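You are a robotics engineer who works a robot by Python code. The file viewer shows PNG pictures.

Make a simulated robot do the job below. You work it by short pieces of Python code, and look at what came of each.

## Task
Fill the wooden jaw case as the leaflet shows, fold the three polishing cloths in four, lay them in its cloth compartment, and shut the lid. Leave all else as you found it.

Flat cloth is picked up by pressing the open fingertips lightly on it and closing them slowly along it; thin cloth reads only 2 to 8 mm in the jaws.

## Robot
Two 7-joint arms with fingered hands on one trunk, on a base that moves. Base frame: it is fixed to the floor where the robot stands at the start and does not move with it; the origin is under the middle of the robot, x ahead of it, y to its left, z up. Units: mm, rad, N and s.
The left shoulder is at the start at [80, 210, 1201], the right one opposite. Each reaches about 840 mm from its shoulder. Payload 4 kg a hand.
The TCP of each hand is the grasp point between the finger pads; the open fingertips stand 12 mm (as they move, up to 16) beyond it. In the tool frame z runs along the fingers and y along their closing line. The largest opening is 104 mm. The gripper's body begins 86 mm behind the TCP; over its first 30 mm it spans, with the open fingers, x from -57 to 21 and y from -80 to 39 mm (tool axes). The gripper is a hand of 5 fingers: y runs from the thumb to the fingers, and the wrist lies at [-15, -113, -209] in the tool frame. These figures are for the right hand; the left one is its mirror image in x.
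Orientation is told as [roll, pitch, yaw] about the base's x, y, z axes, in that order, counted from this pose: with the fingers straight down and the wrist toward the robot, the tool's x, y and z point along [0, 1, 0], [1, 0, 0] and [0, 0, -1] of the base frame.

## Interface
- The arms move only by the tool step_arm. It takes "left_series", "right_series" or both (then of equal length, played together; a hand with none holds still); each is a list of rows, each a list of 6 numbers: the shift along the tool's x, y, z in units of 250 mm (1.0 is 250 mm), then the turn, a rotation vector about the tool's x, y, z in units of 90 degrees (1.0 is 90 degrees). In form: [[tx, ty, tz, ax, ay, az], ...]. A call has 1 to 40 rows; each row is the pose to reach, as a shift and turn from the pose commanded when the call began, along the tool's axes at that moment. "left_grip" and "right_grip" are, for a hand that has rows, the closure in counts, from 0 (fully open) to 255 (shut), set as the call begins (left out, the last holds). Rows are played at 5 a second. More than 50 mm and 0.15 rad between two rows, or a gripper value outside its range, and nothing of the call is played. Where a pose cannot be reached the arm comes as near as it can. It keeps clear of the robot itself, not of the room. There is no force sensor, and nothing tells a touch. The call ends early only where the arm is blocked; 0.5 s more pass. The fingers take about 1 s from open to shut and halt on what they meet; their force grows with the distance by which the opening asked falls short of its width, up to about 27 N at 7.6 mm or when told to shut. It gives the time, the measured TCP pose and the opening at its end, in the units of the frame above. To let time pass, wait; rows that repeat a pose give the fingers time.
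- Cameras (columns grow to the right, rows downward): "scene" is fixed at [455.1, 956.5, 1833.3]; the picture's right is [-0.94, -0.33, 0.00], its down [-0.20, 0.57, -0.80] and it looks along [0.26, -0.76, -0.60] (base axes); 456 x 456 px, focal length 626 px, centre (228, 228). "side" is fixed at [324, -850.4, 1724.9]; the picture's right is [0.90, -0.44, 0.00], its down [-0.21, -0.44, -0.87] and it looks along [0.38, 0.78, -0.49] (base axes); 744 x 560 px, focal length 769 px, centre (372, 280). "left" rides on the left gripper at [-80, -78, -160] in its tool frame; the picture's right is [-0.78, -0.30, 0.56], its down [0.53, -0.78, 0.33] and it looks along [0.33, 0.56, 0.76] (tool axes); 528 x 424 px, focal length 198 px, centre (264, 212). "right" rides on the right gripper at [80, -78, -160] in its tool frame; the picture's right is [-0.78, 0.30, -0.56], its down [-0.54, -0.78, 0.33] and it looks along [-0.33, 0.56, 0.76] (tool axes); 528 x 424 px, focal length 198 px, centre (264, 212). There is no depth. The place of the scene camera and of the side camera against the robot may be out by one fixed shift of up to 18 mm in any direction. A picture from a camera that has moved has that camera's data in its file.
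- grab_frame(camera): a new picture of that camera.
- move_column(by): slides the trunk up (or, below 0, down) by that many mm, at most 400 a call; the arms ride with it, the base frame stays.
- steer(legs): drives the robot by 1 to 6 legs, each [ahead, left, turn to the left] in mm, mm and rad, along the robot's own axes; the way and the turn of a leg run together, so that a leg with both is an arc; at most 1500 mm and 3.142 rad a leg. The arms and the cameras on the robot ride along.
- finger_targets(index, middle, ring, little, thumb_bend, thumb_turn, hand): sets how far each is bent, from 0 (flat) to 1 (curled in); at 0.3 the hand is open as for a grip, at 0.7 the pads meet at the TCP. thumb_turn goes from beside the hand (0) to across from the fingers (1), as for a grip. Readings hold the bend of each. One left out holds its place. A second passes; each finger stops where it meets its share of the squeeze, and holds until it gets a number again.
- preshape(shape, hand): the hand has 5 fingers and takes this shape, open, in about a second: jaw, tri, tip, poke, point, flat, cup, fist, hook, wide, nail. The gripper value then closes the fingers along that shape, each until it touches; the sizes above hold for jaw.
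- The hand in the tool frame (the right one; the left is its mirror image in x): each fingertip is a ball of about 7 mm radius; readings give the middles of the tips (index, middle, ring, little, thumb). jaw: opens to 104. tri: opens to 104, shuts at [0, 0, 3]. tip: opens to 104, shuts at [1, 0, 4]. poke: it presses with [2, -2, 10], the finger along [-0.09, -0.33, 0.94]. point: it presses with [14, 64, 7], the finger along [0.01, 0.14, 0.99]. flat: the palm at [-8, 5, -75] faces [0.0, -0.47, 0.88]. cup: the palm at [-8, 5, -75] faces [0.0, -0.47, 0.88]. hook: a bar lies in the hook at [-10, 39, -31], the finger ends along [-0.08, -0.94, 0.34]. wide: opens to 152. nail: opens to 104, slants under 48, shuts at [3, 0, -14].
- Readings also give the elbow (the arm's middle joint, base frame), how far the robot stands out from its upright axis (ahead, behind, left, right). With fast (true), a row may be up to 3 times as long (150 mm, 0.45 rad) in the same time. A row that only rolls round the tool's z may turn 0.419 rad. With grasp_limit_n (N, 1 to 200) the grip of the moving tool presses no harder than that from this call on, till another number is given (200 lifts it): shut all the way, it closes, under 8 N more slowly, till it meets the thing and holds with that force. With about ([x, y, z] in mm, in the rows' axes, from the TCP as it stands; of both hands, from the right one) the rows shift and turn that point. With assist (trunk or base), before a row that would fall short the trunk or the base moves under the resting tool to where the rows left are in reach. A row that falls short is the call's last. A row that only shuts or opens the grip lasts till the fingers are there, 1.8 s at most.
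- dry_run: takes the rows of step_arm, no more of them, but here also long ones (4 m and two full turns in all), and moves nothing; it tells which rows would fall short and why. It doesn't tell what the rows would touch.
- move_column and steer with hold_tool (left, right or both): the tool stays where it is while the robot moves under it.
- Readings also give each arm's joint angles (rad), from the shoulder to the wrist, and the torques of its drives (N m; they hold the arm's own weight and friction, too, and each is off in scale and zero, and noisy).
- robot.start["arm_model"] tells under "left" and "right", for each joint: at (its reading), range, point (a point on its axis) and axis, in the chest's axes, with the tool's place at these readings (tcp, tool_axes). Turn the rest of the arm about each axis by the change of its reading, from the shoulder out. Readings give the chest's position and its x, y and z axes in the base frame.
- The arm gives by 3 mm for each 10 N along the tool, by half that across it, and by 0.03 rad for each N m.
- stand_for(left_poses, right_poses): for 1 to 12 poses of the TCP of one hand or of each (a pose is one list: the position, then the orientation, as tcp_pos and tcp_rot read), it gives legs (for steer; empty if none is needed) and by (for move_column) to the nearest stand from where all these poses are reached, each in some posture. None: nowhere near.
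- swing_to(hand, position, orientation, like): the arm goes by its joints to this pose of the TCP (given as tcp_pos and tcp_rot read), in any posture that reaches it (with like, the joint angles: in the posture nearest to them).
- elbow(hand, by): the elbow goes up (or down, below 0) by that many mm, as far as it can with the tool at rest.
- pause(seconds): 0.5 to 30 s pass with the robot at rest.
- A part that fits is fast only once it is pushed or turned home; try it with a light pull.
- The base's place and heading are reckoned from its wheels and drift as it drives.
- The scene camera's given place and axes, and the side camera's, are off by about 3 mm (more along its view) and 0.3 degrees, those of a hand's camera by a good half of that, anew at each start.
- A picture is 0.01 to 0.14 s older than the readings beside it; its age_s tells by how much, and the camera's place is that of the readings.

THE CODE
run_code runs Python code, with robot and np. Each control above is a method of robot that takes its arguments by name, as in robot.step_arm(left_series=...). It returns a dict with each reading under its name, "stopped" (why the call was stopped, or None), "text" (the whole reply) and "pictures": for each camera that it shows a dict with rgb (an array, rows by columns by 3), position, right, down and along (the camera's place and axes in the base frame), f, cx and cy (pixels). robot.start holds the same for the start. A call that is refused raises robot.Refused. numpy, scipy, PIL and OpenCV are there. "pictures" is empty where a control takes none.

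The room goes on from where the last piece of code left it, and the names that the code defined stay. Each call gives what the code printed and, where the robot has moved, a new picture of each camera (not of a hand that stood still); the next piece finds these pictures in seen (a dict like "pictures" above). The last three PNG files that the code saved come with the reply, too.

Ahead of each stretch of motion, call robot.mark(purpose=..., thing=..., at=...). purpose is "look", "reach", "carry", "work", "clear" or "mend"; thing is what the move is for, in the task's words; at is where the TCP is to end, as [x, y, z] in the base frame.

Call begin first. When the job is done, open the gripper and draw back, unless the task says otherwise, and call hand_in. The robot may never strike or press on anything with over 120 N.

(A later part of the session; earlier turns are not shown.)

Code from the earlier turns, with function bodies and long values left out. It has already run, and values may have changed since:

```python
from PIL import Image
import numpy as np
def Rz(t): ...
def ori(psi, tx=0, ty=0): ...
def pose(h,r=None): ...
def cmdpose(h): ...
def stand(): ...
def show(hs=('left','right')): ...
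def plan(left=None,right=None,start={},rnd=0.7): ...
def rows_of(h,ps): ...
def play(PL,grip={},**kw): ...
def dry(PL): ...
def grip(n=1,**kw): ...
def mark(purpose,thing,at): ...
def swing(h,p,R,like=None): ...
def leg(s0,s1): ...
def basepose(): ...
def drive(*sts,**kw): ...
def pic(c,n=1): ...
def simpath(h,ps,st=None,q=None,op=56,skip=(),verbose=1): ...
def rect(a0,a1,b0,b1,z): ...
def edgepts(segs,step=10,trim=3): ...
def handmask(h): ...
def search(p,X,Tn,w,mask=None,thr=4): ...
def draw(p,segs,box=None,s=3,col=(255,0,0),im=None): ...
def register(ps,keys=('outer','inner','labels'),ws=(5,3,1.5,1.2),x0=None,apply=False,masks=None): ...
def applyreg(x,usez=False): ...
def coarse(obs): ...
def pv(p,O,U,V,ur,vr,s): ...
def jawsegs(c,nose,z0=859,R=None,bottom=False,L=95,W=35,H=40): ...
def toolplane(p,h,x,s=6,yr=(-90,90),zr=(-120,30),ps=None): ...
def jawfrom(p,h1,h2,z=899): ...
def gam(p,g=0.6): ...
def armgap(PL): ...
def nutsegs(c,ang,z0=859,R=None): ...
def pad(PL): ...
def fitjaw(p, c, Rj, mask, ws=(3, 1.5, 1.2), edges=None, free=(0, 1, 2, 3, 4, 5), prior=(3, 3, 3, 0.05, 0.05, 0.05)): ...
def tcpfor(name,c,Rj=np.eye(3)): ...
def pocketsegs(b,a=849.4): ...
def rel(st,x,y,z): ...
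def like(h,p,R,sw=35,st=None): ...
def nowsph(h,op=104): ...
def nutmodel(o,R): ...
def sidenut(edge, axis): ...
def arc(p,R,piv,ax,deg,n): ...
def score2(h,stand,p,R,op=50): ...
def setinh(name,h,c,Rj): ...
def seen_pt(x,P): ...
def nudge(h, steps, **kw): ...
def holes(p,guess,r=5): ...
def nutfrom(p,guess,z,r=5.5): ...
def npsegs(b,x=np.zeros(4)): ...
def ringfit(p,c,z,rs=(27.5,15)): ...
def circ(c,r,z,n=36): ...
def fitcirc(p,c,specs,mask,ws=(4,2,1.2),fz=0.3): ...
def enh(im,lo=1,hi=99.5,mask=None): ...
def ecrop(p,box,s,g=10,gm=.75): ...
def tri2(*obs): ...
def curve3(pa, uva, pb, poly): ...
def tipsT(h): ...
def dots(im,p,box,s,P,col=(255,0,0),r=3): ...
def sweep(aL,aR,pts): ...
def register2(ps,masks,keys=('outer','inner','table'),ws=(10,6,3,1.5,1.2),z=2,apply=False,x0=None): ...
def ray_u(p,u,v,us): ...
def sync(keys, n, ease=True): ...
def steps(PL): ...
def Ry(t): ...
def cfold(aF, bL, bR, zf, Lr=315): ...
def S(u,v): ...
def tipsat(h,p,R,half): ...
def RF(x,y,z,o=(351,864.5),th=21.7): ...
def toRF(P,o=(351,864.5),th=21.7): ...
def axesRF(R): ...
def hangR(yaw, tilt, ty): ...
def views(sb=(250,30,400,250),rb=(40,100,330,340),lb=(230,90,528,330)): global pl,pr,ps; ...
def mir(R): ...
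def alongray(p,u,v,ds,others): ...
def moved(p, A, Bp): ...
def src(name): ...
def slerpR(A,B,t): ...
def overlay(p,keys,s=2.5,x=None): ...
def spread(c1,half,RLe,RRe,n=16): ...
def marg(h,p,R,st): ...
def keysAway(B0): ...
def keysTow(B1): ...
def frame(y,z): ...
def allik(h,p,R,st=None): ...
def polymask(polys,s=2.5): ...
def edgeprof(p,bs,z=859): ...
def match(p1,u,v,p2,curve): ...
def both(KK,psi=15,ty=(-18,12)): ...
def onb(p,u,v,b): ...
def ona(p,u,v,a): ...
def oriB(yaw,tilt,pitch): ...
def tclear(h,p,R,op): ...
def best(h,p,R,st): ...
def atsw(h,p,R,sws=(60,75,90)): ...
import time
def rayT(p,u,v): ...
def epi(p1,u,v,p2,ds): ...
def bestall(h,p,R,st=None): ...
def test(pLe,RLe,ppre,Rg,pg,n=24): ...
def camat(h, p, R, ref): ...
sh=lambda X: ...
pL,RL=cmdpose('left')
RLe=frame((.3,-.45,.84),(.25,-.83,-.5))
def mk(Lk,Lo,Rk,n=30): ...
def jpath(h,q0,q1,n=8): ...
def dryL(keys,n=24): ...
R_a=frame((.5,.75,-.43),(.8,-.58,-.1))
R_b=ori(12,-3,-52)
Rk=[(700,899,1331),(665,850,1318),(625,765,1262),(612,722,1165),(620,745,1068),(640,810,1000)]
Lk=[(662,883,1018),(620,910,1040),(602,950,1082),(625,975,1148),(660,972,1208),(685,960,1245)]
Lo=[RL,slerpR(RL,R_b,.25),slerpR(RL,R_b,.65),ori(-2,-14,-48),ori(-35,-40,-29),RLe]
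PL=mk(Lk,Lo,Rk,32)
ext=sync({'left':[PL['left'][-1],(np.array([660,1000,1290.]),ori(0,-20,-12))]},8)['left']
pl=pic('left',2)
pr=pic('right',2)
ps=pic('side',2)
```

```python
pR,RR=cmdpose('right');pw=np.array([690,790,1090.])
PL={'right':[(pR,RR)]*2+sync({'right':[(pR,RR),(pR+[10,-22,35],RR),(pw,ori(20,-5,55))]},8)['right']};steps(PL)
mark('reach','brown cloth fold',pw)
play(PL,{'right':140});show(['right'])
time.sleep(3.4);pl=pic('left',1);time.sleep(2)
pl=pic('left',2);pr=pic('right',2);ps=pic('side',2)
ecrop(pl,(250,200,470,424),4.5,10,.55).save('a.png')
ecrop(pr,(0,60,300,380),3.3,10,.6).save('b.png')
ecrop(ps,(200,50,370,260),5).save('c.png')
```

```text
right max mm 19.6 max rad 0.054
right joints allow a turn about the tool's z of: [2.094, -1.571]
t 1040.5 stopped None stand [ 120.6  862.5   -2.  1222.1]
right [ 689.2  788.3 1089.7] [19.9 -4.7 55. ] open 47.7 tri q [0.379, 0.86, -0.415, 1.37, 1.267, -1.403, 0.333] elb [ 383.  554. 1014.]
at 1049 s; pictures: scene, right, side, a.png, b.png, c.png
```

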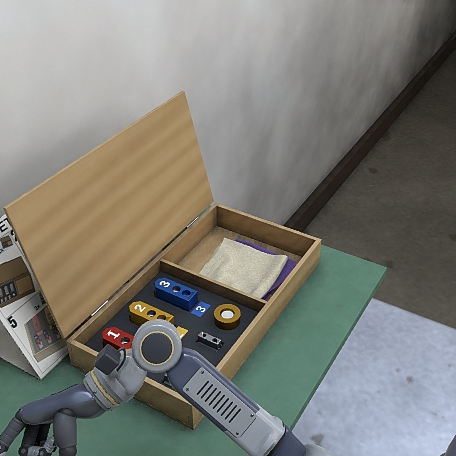

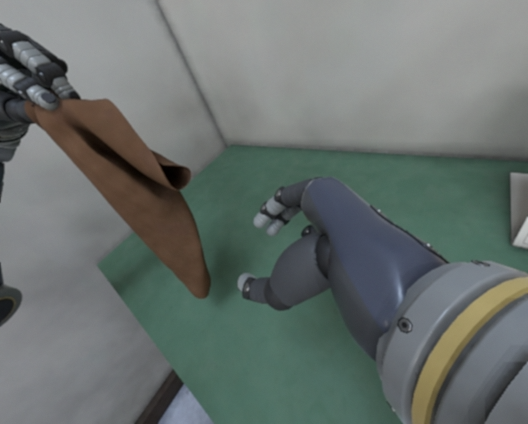

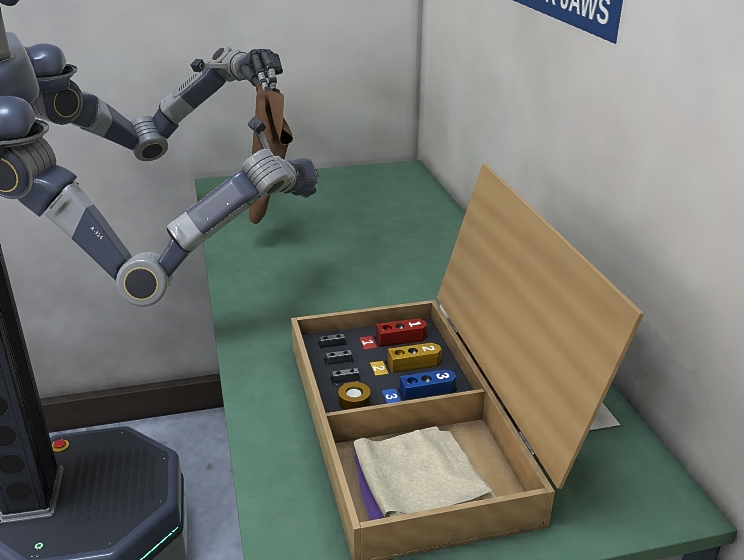

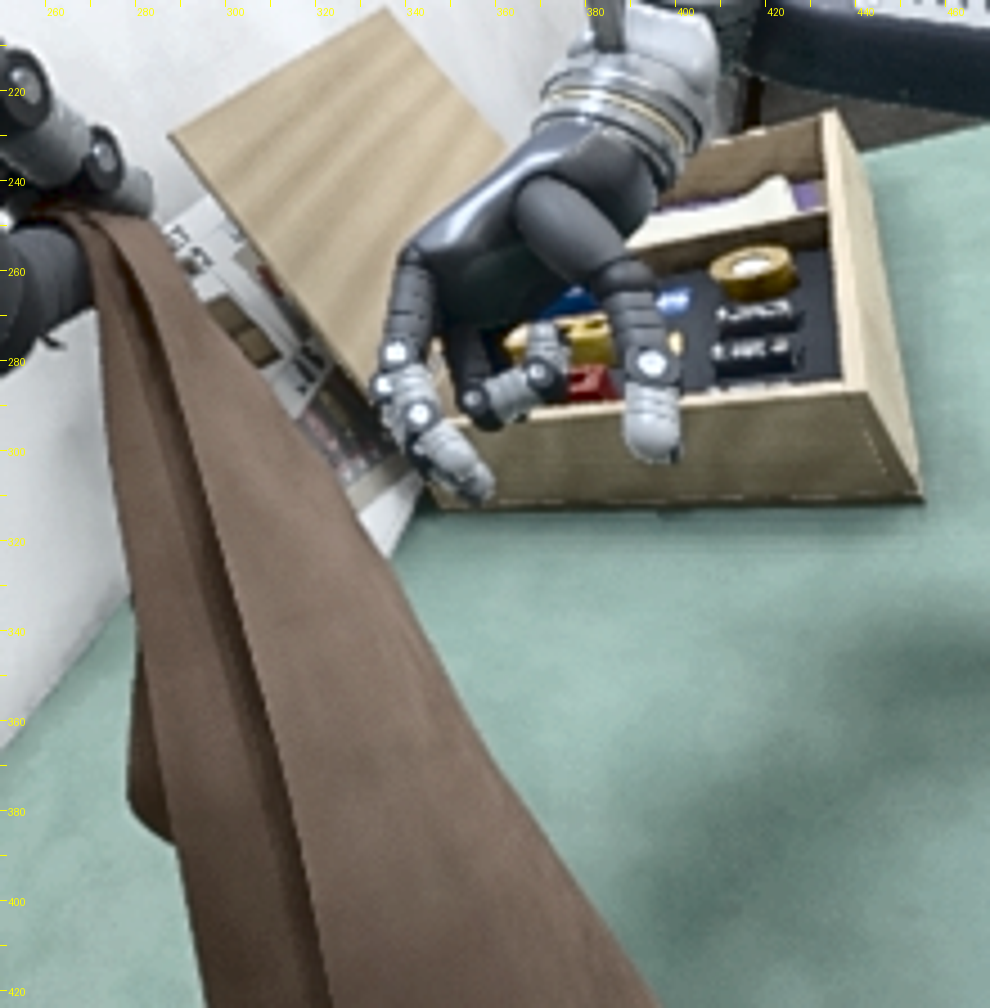

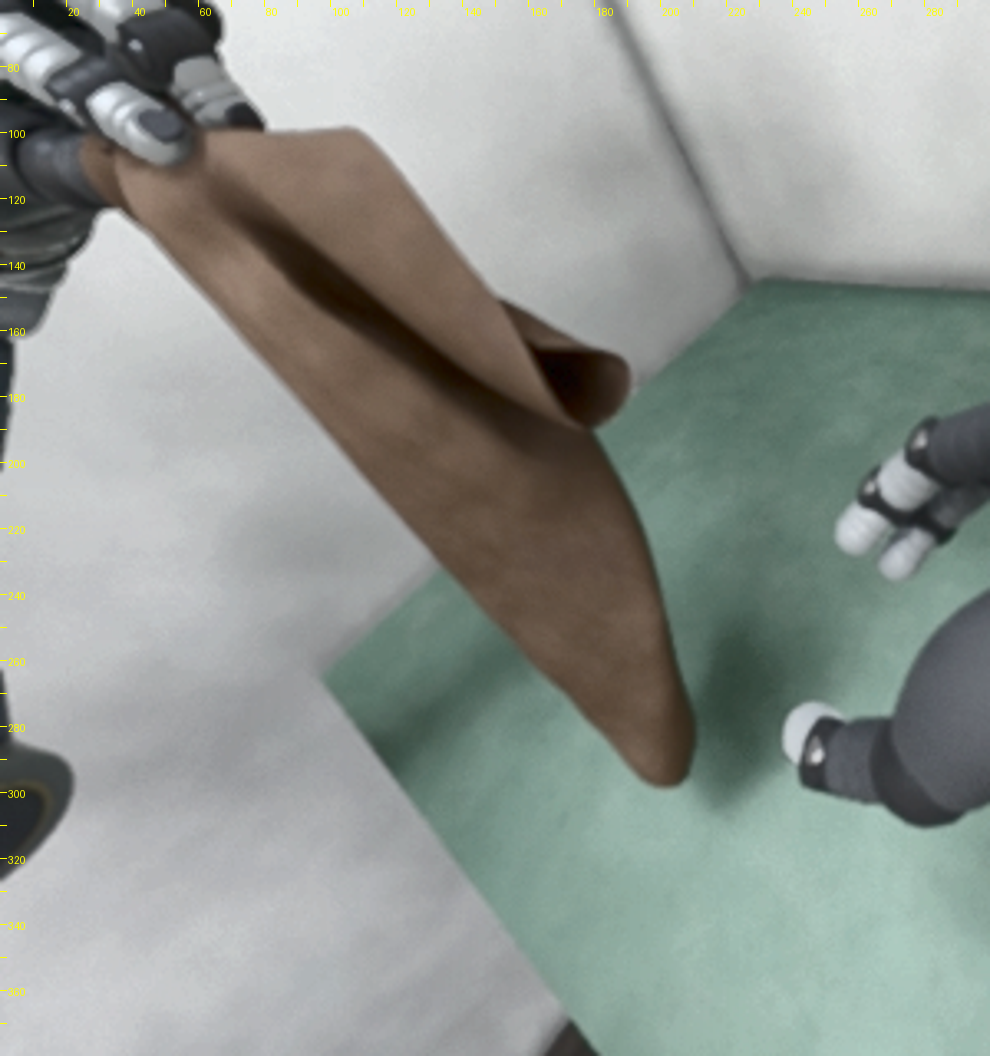

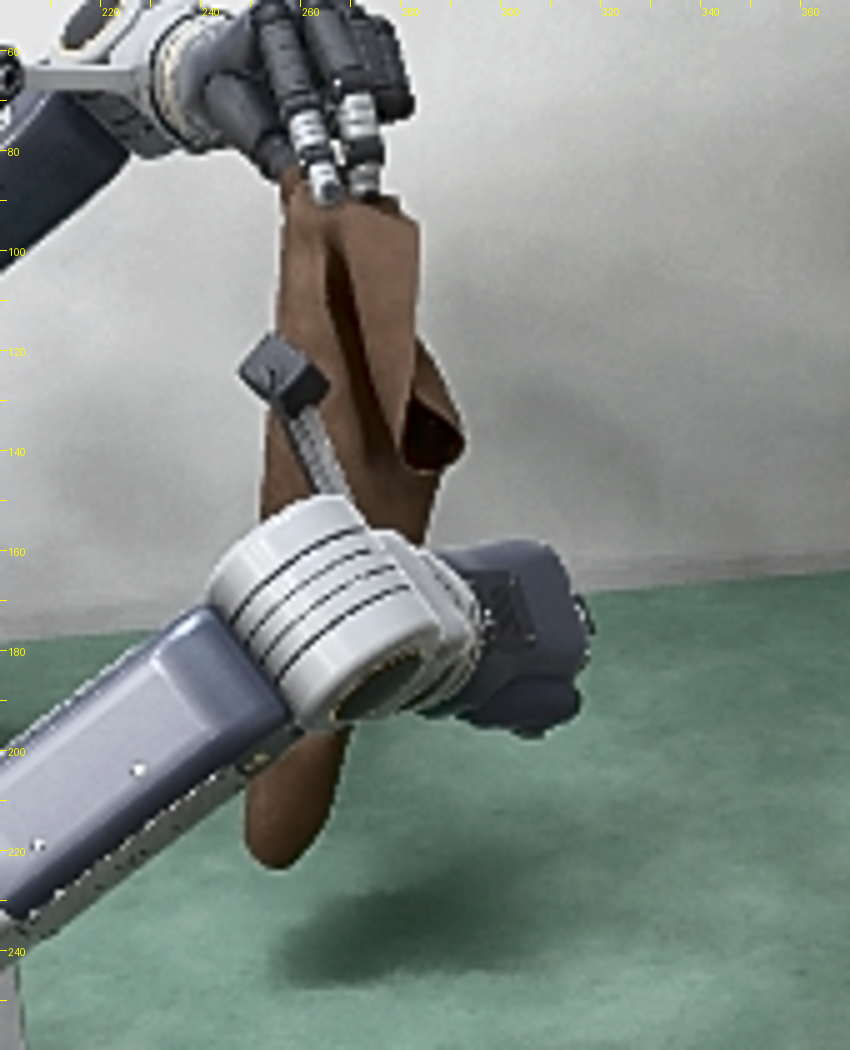

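```python
pl=pic('left',3);pr=pic('right',4);ps=pic('side',4)
ecrop(pr,(90,85,210,205),8,5,.5).save('b.png');ecrop(ps,(255,80,305,155),13,5,.5).save('c.png');ecrop(pl,(235,230,315,400),6,10,.45).save('a.png')
sc=[(279,90),(283.5,95),(283,118),(280.5,131),(280,138),(282,143),(287,144),(292,141),(293,137),(289,132),(283,129.5)]
for uv in[(107,99),(128,121),(150,150),(160,168),(170,185),(178,190),(187,184),(191,174),(186,166),(172,165),(161,165)]:print(uv,match(pr,*uv,ps,sc))
print(tipsT('left').round())
```

```text
(107, 99) [array([ 715.,  951., 1231.])]
(128, 121) [array([ 709.,  924., 1210.])]
(150, 150) [array([ 702.,  904., 1183.])]
(160, 168) [array([ 696.,  898., 1166.]), array([ 732., 1015., 1123.])]
(170, 185) [array([ 701.,  924., 1133.]), array([ 714.,  971., 1111.])]
(178, 190) ('min', np.float64(4.7), array([ 696.,  893., 1139.]))
(187, 184) [array([ 692.,  849., 1158.]), array([ 696.,  862., 1151.])]
(191, 174) [array([ 683.,  808., 1182.]), array([ 716.,  886., 1144.])]
(186, 166) [array([ 684.,  810., 1188.]), array([ 724.,  905., 1147.])]
(172, 165) [array([ 689.,  844., 1181.]), array([ 725.,  945., 1142.])]
(161, 165) [array([ 695.,  884., 1172.]), array([ 718.,  958., 1146.])]
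[[ 676.  951. 1247.]
 [ 694.  958. 1246.]
 [ 690. 1025. 1272.]
 [ 699. 1033. 1272.]
 [ 684.  960. 1238.]]
at 1057 s; pictures: b.png, c.png, a.png
```

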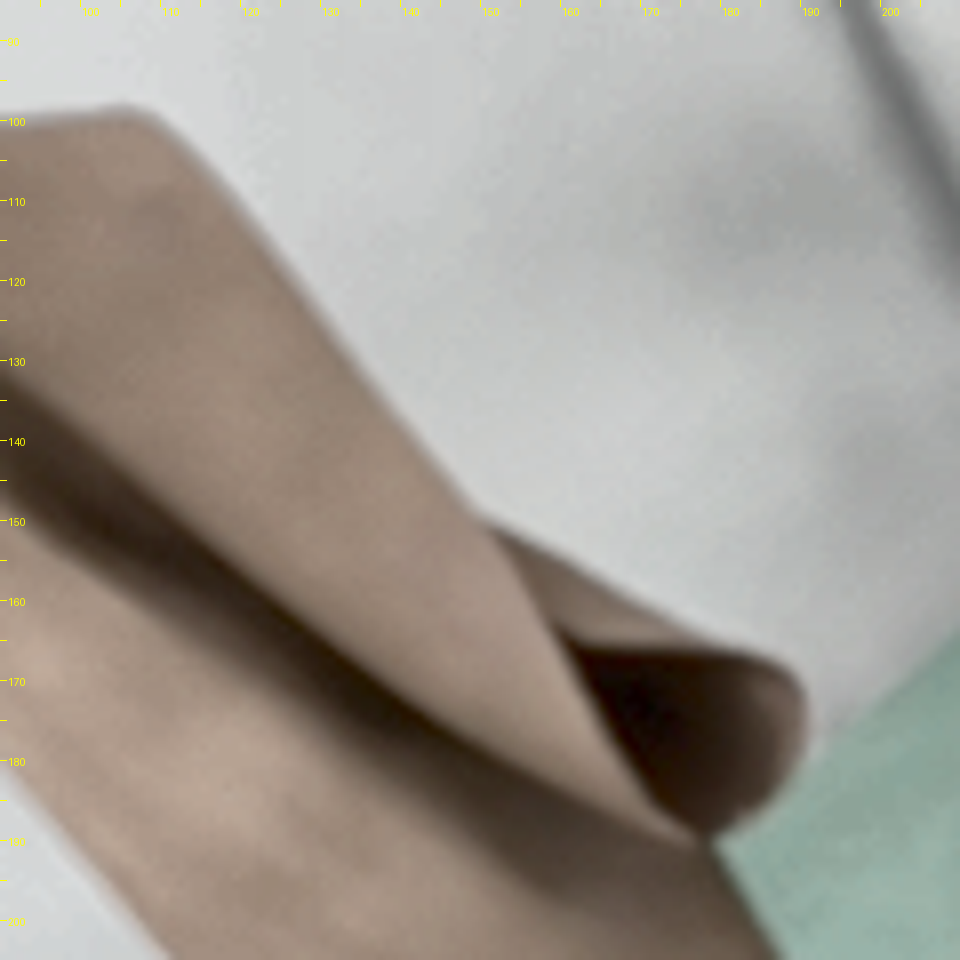

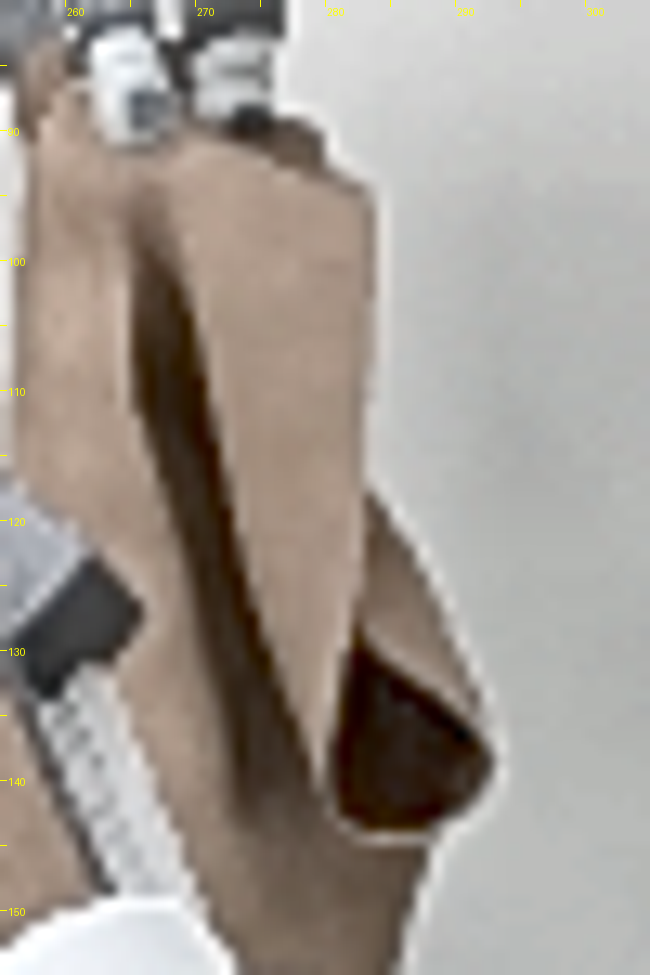

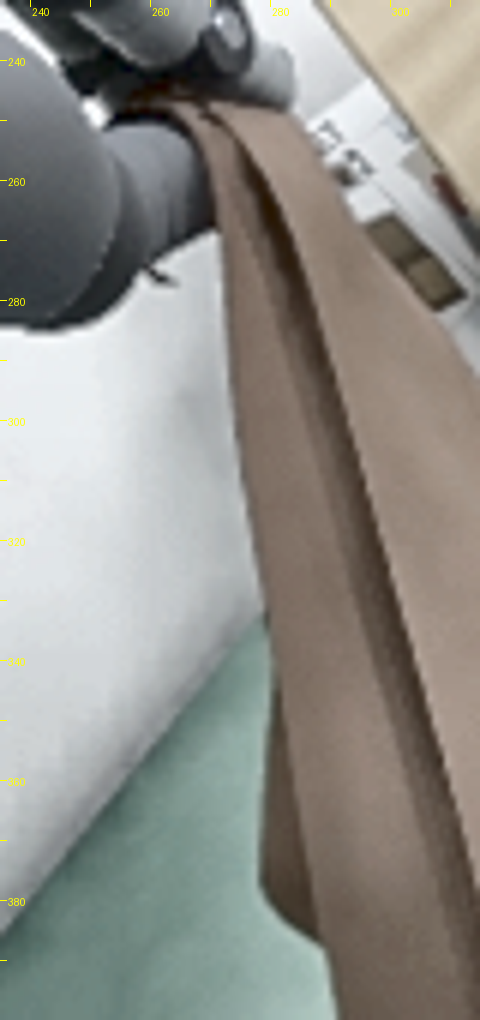

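```python
pr0=pr;ps0=ps
ppre=np.array([706,842,1158.]);Rg=ori(8,-3,60)
PL=plan(right=[(ppre,Rg,.5)]);steps(PL)
full={'right':PL['right']+[(np.array([708,912,1149.]),Rg)],'left':[cmdpose('left')]};print(armgap(full));simpath('right',full['right'],op=48)
mark('reach','brown cloth fold',ppre)
play(PL);show(['right'])
pr=pic('right',4);ps=pic('side',4)
ecrop(pr,(110,110,310,310),5,10,.5).save('b.png');ecrop(ps,(240,70,340,180),9,5,.5).save('c.png')
```

```text
right max mm 20.0 max rad 0.046
[189, 175, 158, 143, 130, 126, 78]
right rows 7 clear (128.7, 'table', 35, 6) margin (0.62, 6, 0) end sw 21 [ 0.11  0.94 -0.46  1.45  0.96 -1.18  0.83]
right joints allow a turn about the tool's z of: [2.094, -1.92]
t 1059.5 stopped None stand [ 120.4  862.6   -2.  1222.1]
right [ 705.   841.5 1158.6] [ 7.8 -2.9 60. ] open 47.7 tri q [0.258, 0.941, -0.417, 1.482, 1.084, -1.288, 0.738] elb [ 409.  576. 1029.]
at 1063 s; pictures: scene, right, side, b.png, c.png
```

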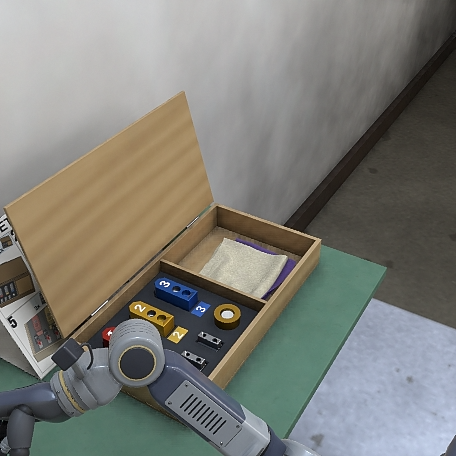

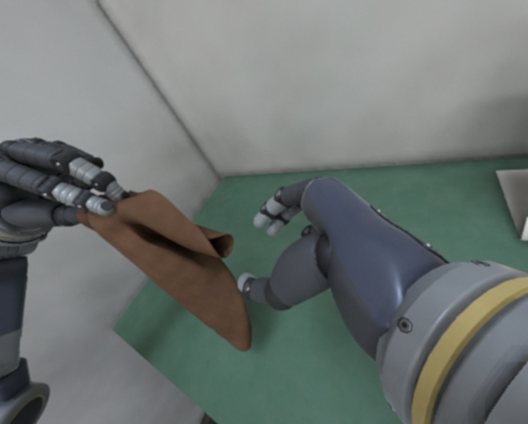

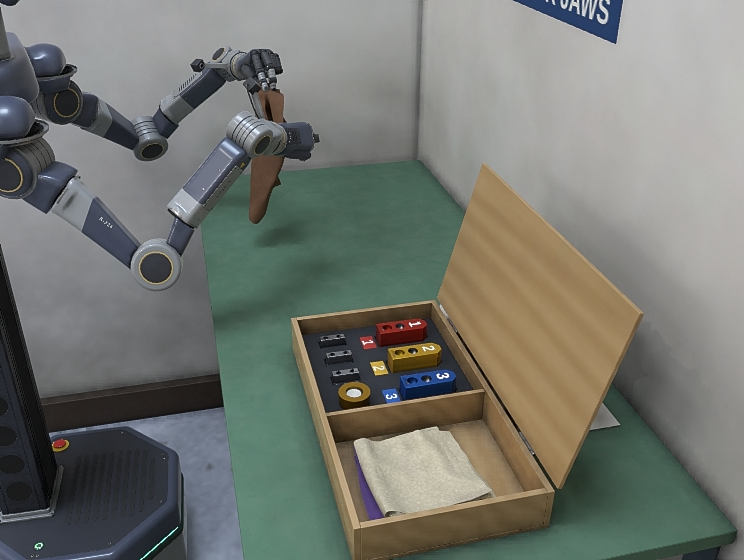

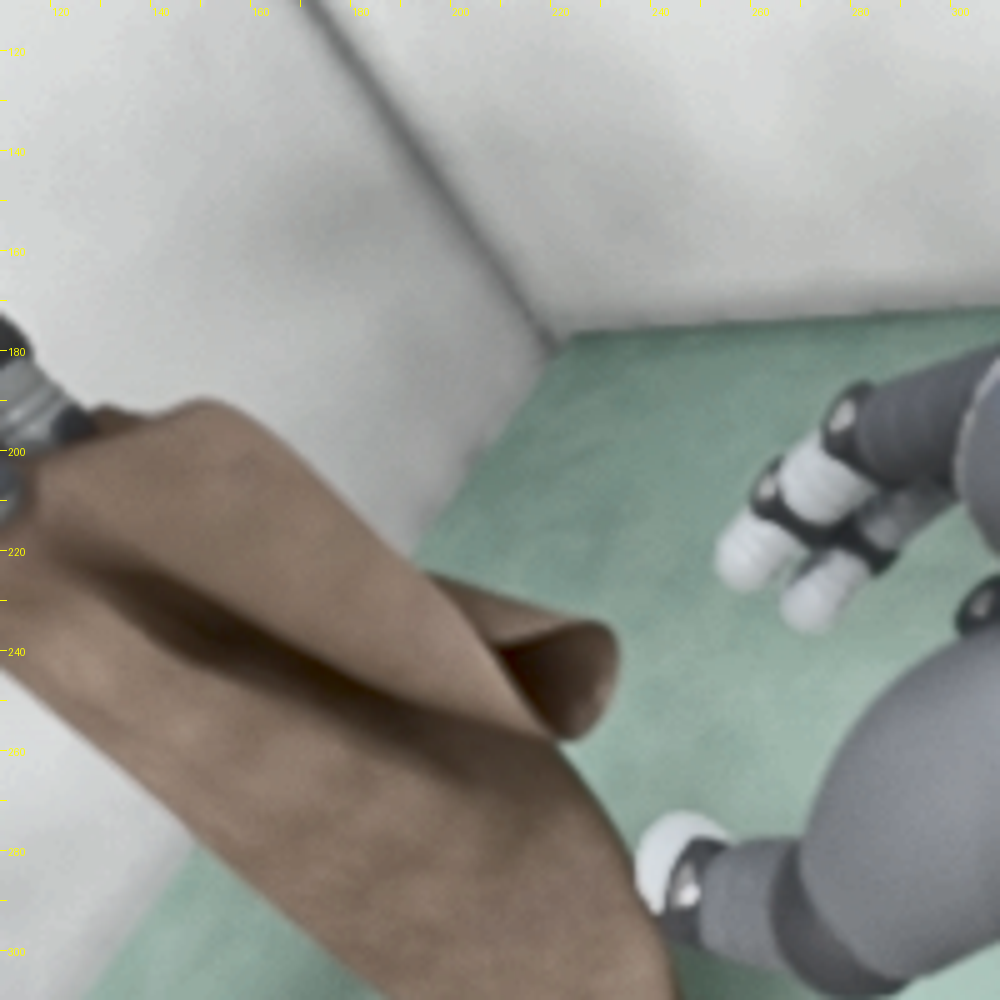

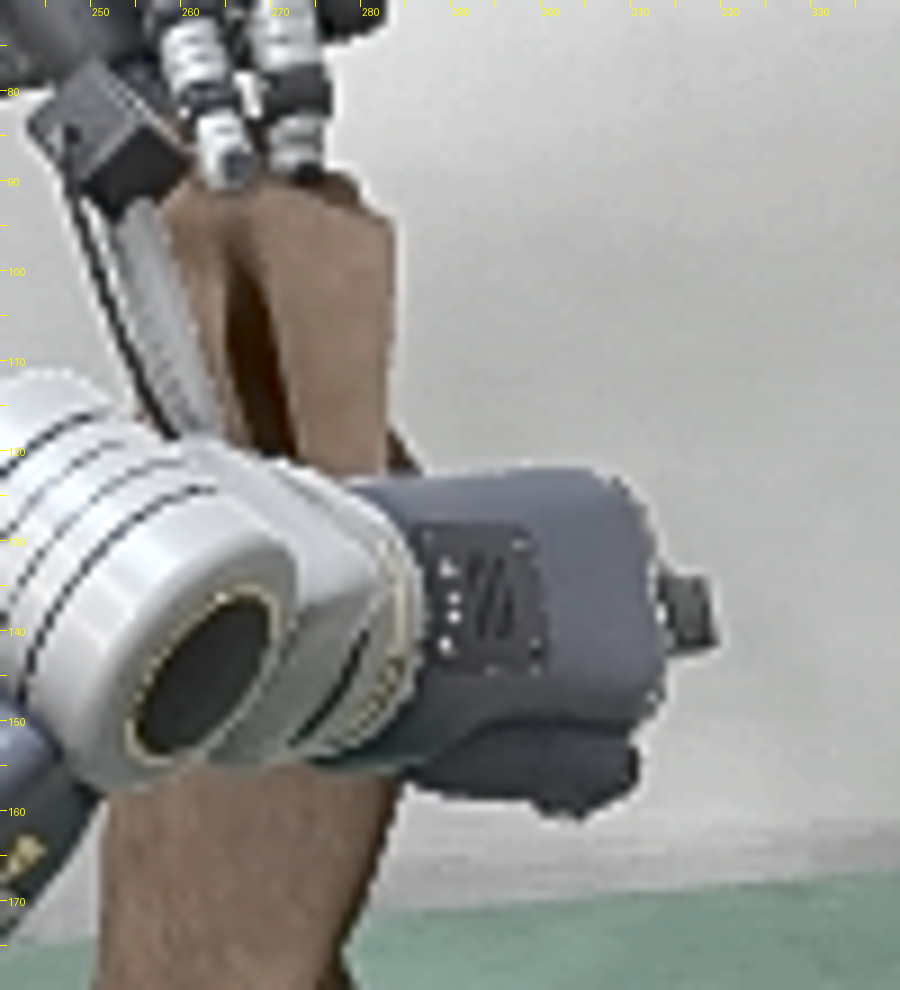

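```python
c_out=[(150,190),(160,193),(175,207),(195,225),(208,239),(215,251),(224,258)]
c_end=[(224,258),(230,253),(234,242)]
c_in=[(234,242),(232,236),(225,234),(217,237),(209,239)]
rim=[]
for uv in[(107,99),(128,121),(150,150),(160,168),(170,185),(178,190),(187,184),(191,174),(186,166),(172,165),(161,165)]:print(uv,match(pr0,*uv,pr,c_out+c_end[1:]+c_in[1:]))
tri2((pr0,191,174),(pr,234,242),(ps0,293,138));tri2((pr0,178,190),(pr,224,258),(ps0,285,144));tri2((pr0,186,166),(pr,230,234.5),(ps0,291,134))
tri2((pr0,203,298),(pr,244,351),(ps0,256,224))
```

```text
(107, 99) [array([ 695.,  887., 1233.]), array([ 668.,  800., 1237.]), array([ 671.,  811., 1237.])]
(128, 121) [array([ 705.,  910., 1212.]), array([ 673.,  812., 1225.]), array([ 678.,  828., 1223.])]
(150, 150) [array([ 699.,  896., 1185.]), array([ 679.,  833., 1202.]), array([ 691.,  871., 1192.])]
(160, 168) [array([ 694.,  891., 1168.]), array([ 683.,  854., 1181.])]
(170, 185) ('min', np.float64(2.5), array([ 691.,  886., 1151.]))
(178, 190) ('min', np.float64(0.9), array([ 699.,  904., 1131.]))
(187, 184) [array([ 787., 1112., 1023.]), array([ 710.,  899., 1132.]), array([ 750., 1011., 1074.])]
(191, 174) [array([ 317.,  -76., 1609.]), array([  81., -642., 1883.]), array([ 720.,  896., 1139.]), array([ 738.,  940., 1118.])]
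(186, 166) [array([ 716.,  886., 1155.]), array([ 720.,  894., 1151.])]
(172, 165) [array([ 770., 1069., 1095.]), array([ 695.,  859., 1175.]), array([ 711.,  906., 1157.])]
(161, 165) [array([ 700.,  902., 1166.]), array([ 684.,  850., 1184.])]
[ 718.3  889.2 1146.4] miss [3.8, 3.2, 6.6]
[ 701.5  905.4 1131.3] miss [2.8, 2.3, 5.0]
[ 717.3  887.5 1158. ] miss [3.7, 0.3, 3.7]
[622.8 944.3 925.4] miss [3.3, 5.1, 7.4]
at 1063 s; pictures: none, as the robot has not moved
```

```python
pg=np.array([707,913,1150.])
PL=plan(right=[(pg,Rg,.35)]);steps(PL)
mark('reach','brown cloth fold',pg)
play(PL);show(['right'])
pr=pic('right',3);pl=pic('left',3)
ecrop(pr,(170,190,310,330),7,10,.5).save('b.png');ecrop(pl,(240,230,400,424),5,10,.5).save('a.png')
```

```text
right max mm 13.5 max rad 0.0
right joints allow a turn about the tool's z of: [2.094, -1.92]
t 1065.8 stopped None stand [ 119.8  863.5   -2.  1221.7]
right [ 705.5  911.5 1151.6] [ 7.7 -2.9 59.9] open 47.7 tri q [0.133, 0.948, -0.489, 1.463, 0.972, -1.173, 0.85] elb [ 415.  600. 1033.]
at 1068 s; pictures: scene, right, side, b.png, a.png
```

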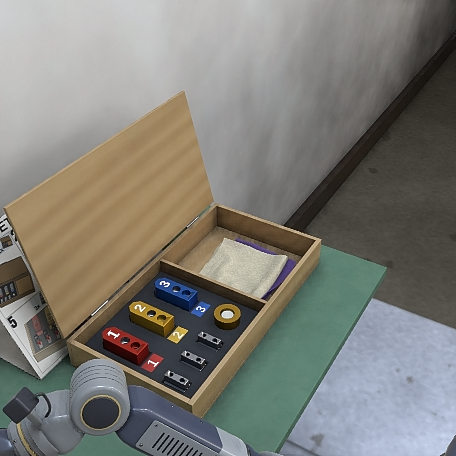

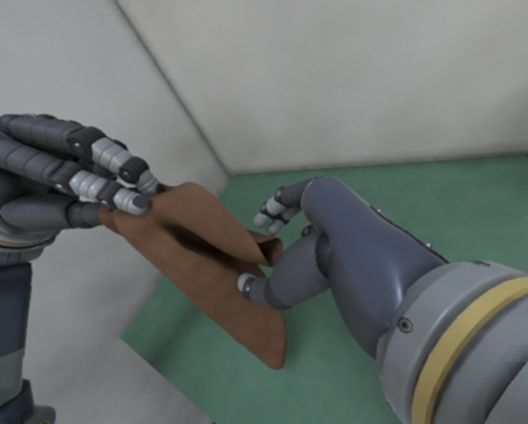

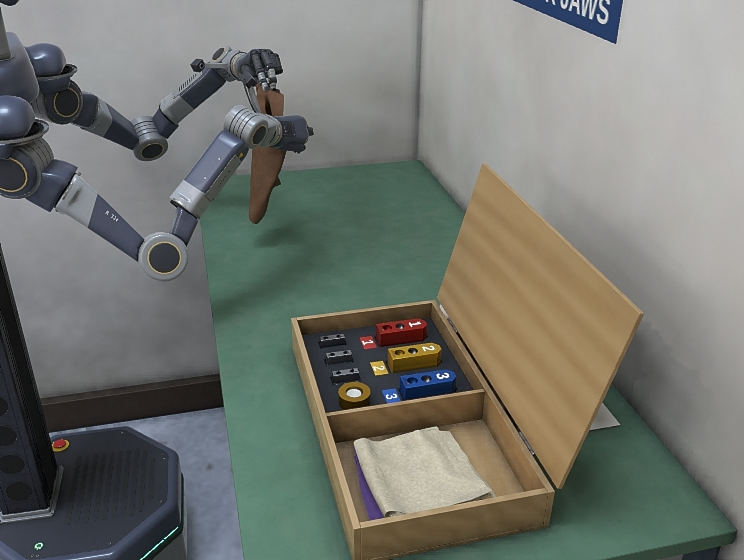

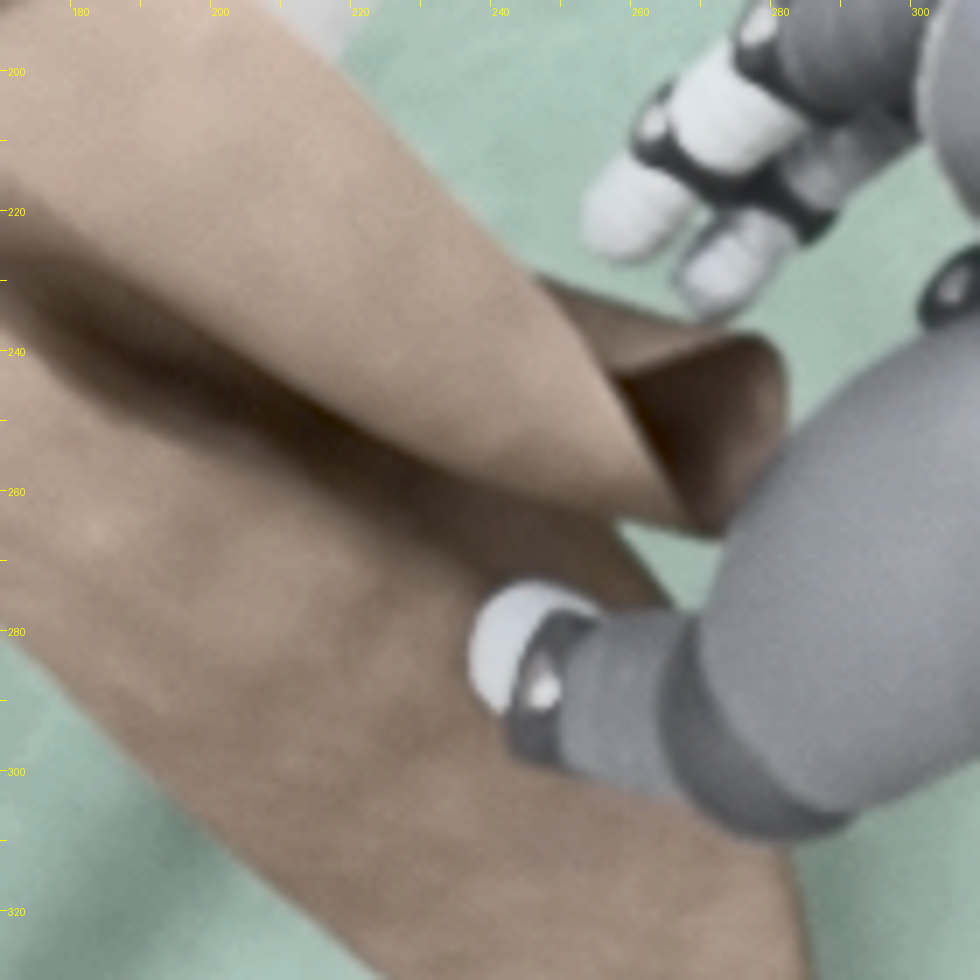

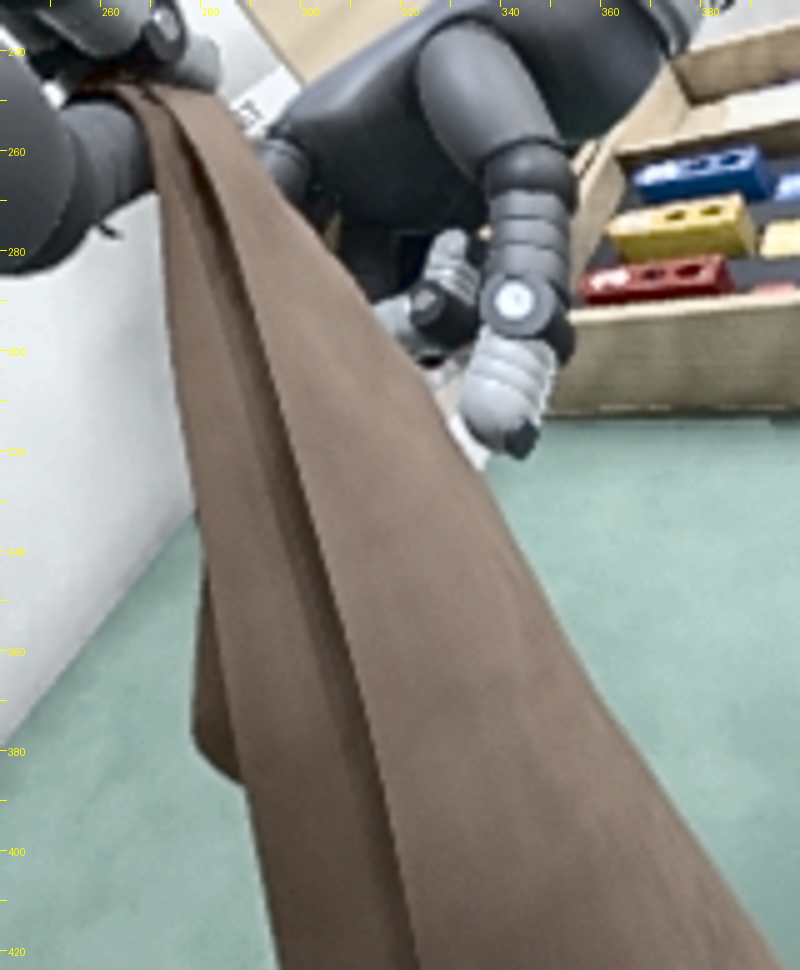

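```python
p1,R1=pose('right')
cc=[(205,190),(220,203),(235,220),(247,230),(258,243),(266,260),(272,267),(280,258),(283,246),(280,239),(274,237.5),(266,240),(258,243.5)]
for uv in[(128,121),(150,150),(160,168),(170,185),(178,190),(187,184),(191,174),(186,166),(172,165),(161,165)]:
    m=match(pr0,*uv,pr,cc);print(uv,[(x.tolist(),(R1.T@(x-p1)).round().tolist()) for x in m if isinstance(x,np.ndarray) and 860<x[1]<960])
```

```text
(128, 121) [([709.0, 923.0, 1210.0], [56.0, 6.0, -20.0])]
(150, 150) [([703.0, 906.0, 1182.0], [24.0, -2.0, -20.0]), ([689.0, 865.0, 1193.0], [14.0, -20.0, -60.0]), ([694.0, 880.0, 1189.0], [17.0, -13.0, -45.0])]
(160, 168) [([697.0, 899.0, 1165.0], [6.0, -9.0, -17.0]), ([689.0, 874.0, 1174.0], [2.0, -19.0, -42.0])]
(170, 185) [([692.0, 895.0, 1146.0], [-12.0, -15.0, -11.0]), ([692.0, 893.0, 1147.0], [-12.0, -15.0, -13.0])]
(178, 190) [([699.0, 905.0, 1131.0], [-21.0, -8.0, 5.0]), ([697.0, 902.0, 1132.0], [-21.0, -10.0, 2.0])]
(187, 184) [([724.0, 938.0, 1112.0], [-22.0, 20.0, 41.0]), ([709.0, 897.0, 1133.0], [-24.0, 2.0, -3.0])]
(191, 174) [([720.0, 897.0, 1139.0], [-19.0, 13.0, -7.0]), ([731.0, 922.0, 1127.0], [-18.0, 26.0, 20.0])]
(186, 166) []
(172, 165) [([721.0, 933.0, 1147.0], [6.0, 17.0, 20.0]), ([702.0, 879.0, 1167.0], [-3.0, -6.0, -36.0]), ([711.0, 904.0, 1158.0], [1.0, 5.0, -10.0])]
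(161, 165) [([701.0, 903.0, 1165.0], [8.0, -5.0, -14.0]), ([691.0, 874.0, 1176.0], [3.0, -17.0, -44.0])]
at 1068 s; pictures: none, as the robot has not moved
```

```python
p0,R0=cmdpose('right');p1=p0+R0@np.array([2,0,5.])
mark('reach','brown cloth fold',p1)
play({'right':[(p0+(p1-p0)*t,R0) for t in(.7,1,1,1,1,1,1)]},{'right':255},grasp_limit_n=200);show(['right'])
pr=pic('right',2);pl=pic('left',2)
ecrop(pr,(170,190,310,330),7,10,.5).save('b.png')
pL,RL=cmdpose('left');pR,RR=cmdpose('right');print(pL,pR,np.linalg.norm(pL-pR))
```

```text
right joints allow a turn about the tool's z of: [2.094, -1.92]
t 1071.0 stopped None stand [ 119.8  863.5   -2.  1221.7]
right [ 704.9  917.4 1149.7] [ 7.7 -2.8 60.1] open 2.2 tri q [0.122, 0.948, -0.492, 1.461, 0.962, -1.166, 0.859] elb [ 416.  602. 1033.]
[ 685.  960. 1245.] [ 706.518  918.309 1149.235] 106.63972531998326
at 1073 s; pictures: scene, right, side, b.png
```

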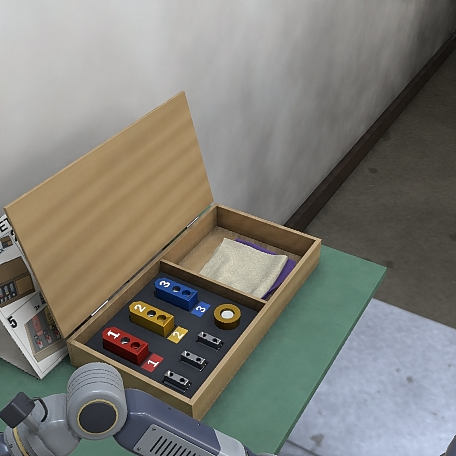

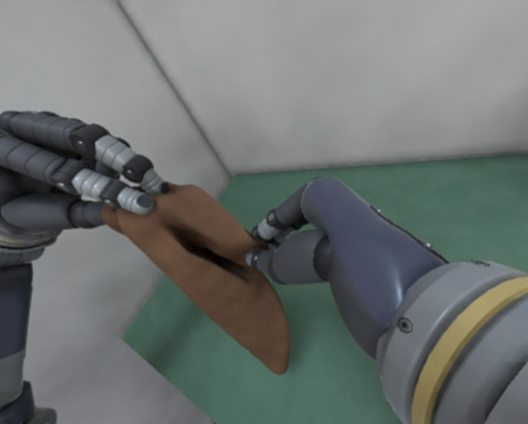

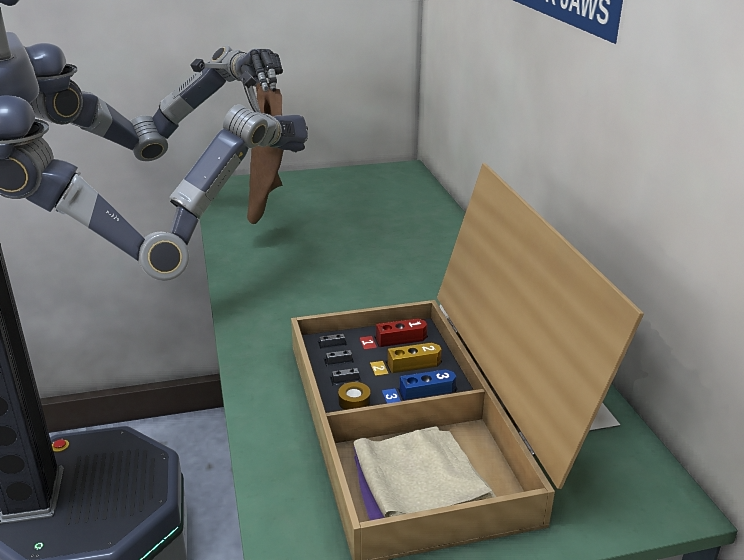

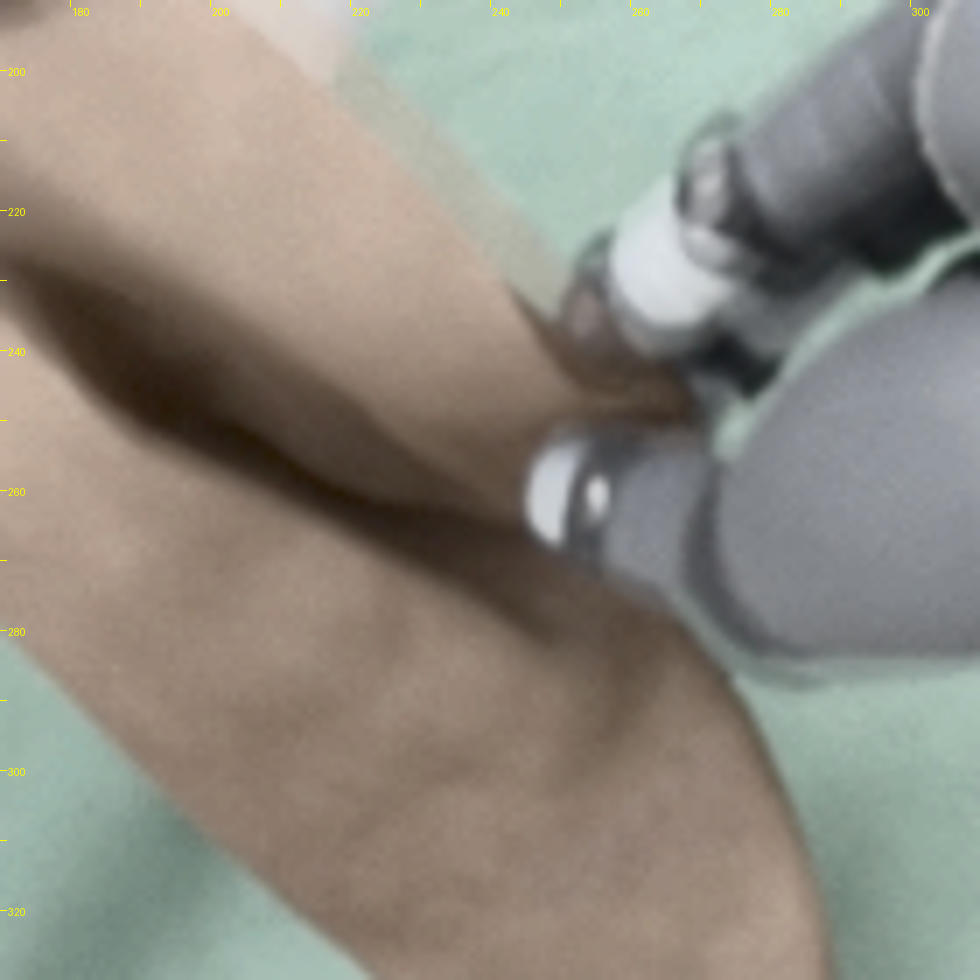

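```python
pL0,RL0=cmdpose('left');pR0,RR0=cmdpose('right')
def pron(R,deg):return R@Rz(np.radians(deg))
for d in[0,20,35,50]:
    R=pron(RL0,d);print(d,R[:,1].round(2),(-R[:,0]).round(2),bestall('left',(770,905,1275),R))
RLe=pron(RL0,25);RRe=ori(28,-25,10)
PL=spread((765,845,1275),55,RLe,RRe,n=16);steps(PL);simpath('left',PL['left'],op=10);simpath('right',PL['right'],op=10);print(armgap(PL));dry(PL)
```

```text
0 [ 0.29 -0.43  0.86] [-0.92 -0.36  0.14] (0.89, 20, array([ 0.35,  1.19, -0.37,  1.05,  1.81, -1.12, -0.81]))
20 [-0.04 -0.52  0.85] [-0.97 -0.19 -0.16] (0.72, 30, array([ 0.37,  1.35, -0.53,  0.79,  2.14, -1.29, -1.29]))
35 [-0.29 -0.56  0.78] [-0.92 -0.05 -0.38] (0.51, 40, array([ 0.34,  1.49, -0.69,  0.55,  2.35, -1.47, -1.63]))
50 [-0.52 -0.55  0.65] [-0.82  0.1  -0.57] (0.17, -10, array([ 0.14,  1.63,  0.17,  0.2 ,  1.45, -1.81, -1.91]))
left max mm 8.2 max rad 0.034
right max mm 15.0 max rad 0.072
left rows 16 clear (143.2, 'wall2', 35, 0) margin (0.65, 5, 15) end sw 33 [ 0.37  1.38 -0.58  0.76  2.21 -1.32 -1.39]
right rows 16 clear (134.5, 'table', 35, 0) margin (0.56, 6, 14) end sw 24 [ 0.17  1.42 -0.38  1.25  0.81 -1.45  0.13]
[76, 78, 81, 82, 83, 83, 84, 83, 79, 76, 73, 71, 68, 66, 64, 63]
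['every row is in reach']
at 1077 s; pictures: scene, side
```

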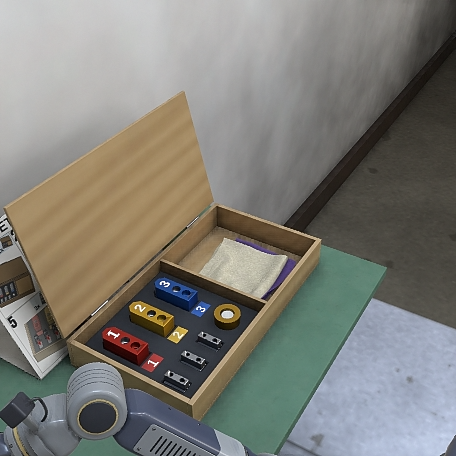

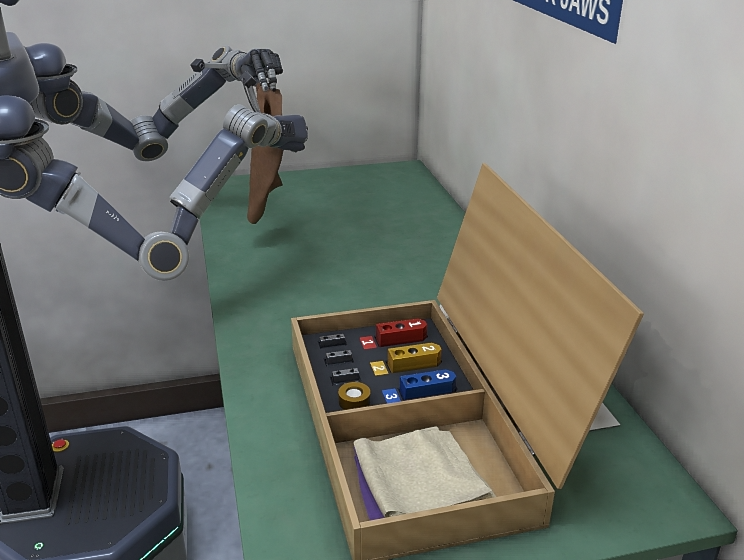

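```python
PL=spread((725,850,1275),55,RLe,RRe,n=16);print(min(armgap(PL)))
mark('carry','brown cloth',(725,795,1275))
play(PL);show()
time.sleep(3.4);pl=pic('left',1);time.sleep(1)
pl=pic('left',2);pr=pic('right',2);ps=pic('side',3)
ecrop(pl,(230,180,500,424),3.8,10,.55).save('a.png')
ecrop(pr,(60,130,330,424),3.5,10,.6).save('b.png')
ecrop(ps,(220,40,370,250),5).save('c.png')
```

```text
63
left joints allow a turn about the tool's z of: [1.047, -2.269] | right joints allow a turn about the tool's z of: [1.745, -1.745]
t 1081.9 stopped None stand [ 120.   862.1   -2.  1219.8]
left [ 724.8  903.  1275.7] [-81.8 -59.   13.8] open 0.0 tri q [0.447, 1.279, -0.574, 1.021, 2.168, -1.276, -1.257] elb [ 456. 1191. 1119.]
right [ 723.9  795.1 1275.8] [ 28.1 -25.1  10. ] open 0.1 tri q [0.314, 1.445, -0.564, 1.428, 0.958, -1.435, 0.316] elb [ 463.  538. 1161.]
at 1090 s; pictures: scene, right, left, side, a.png, b.png, c.png
```

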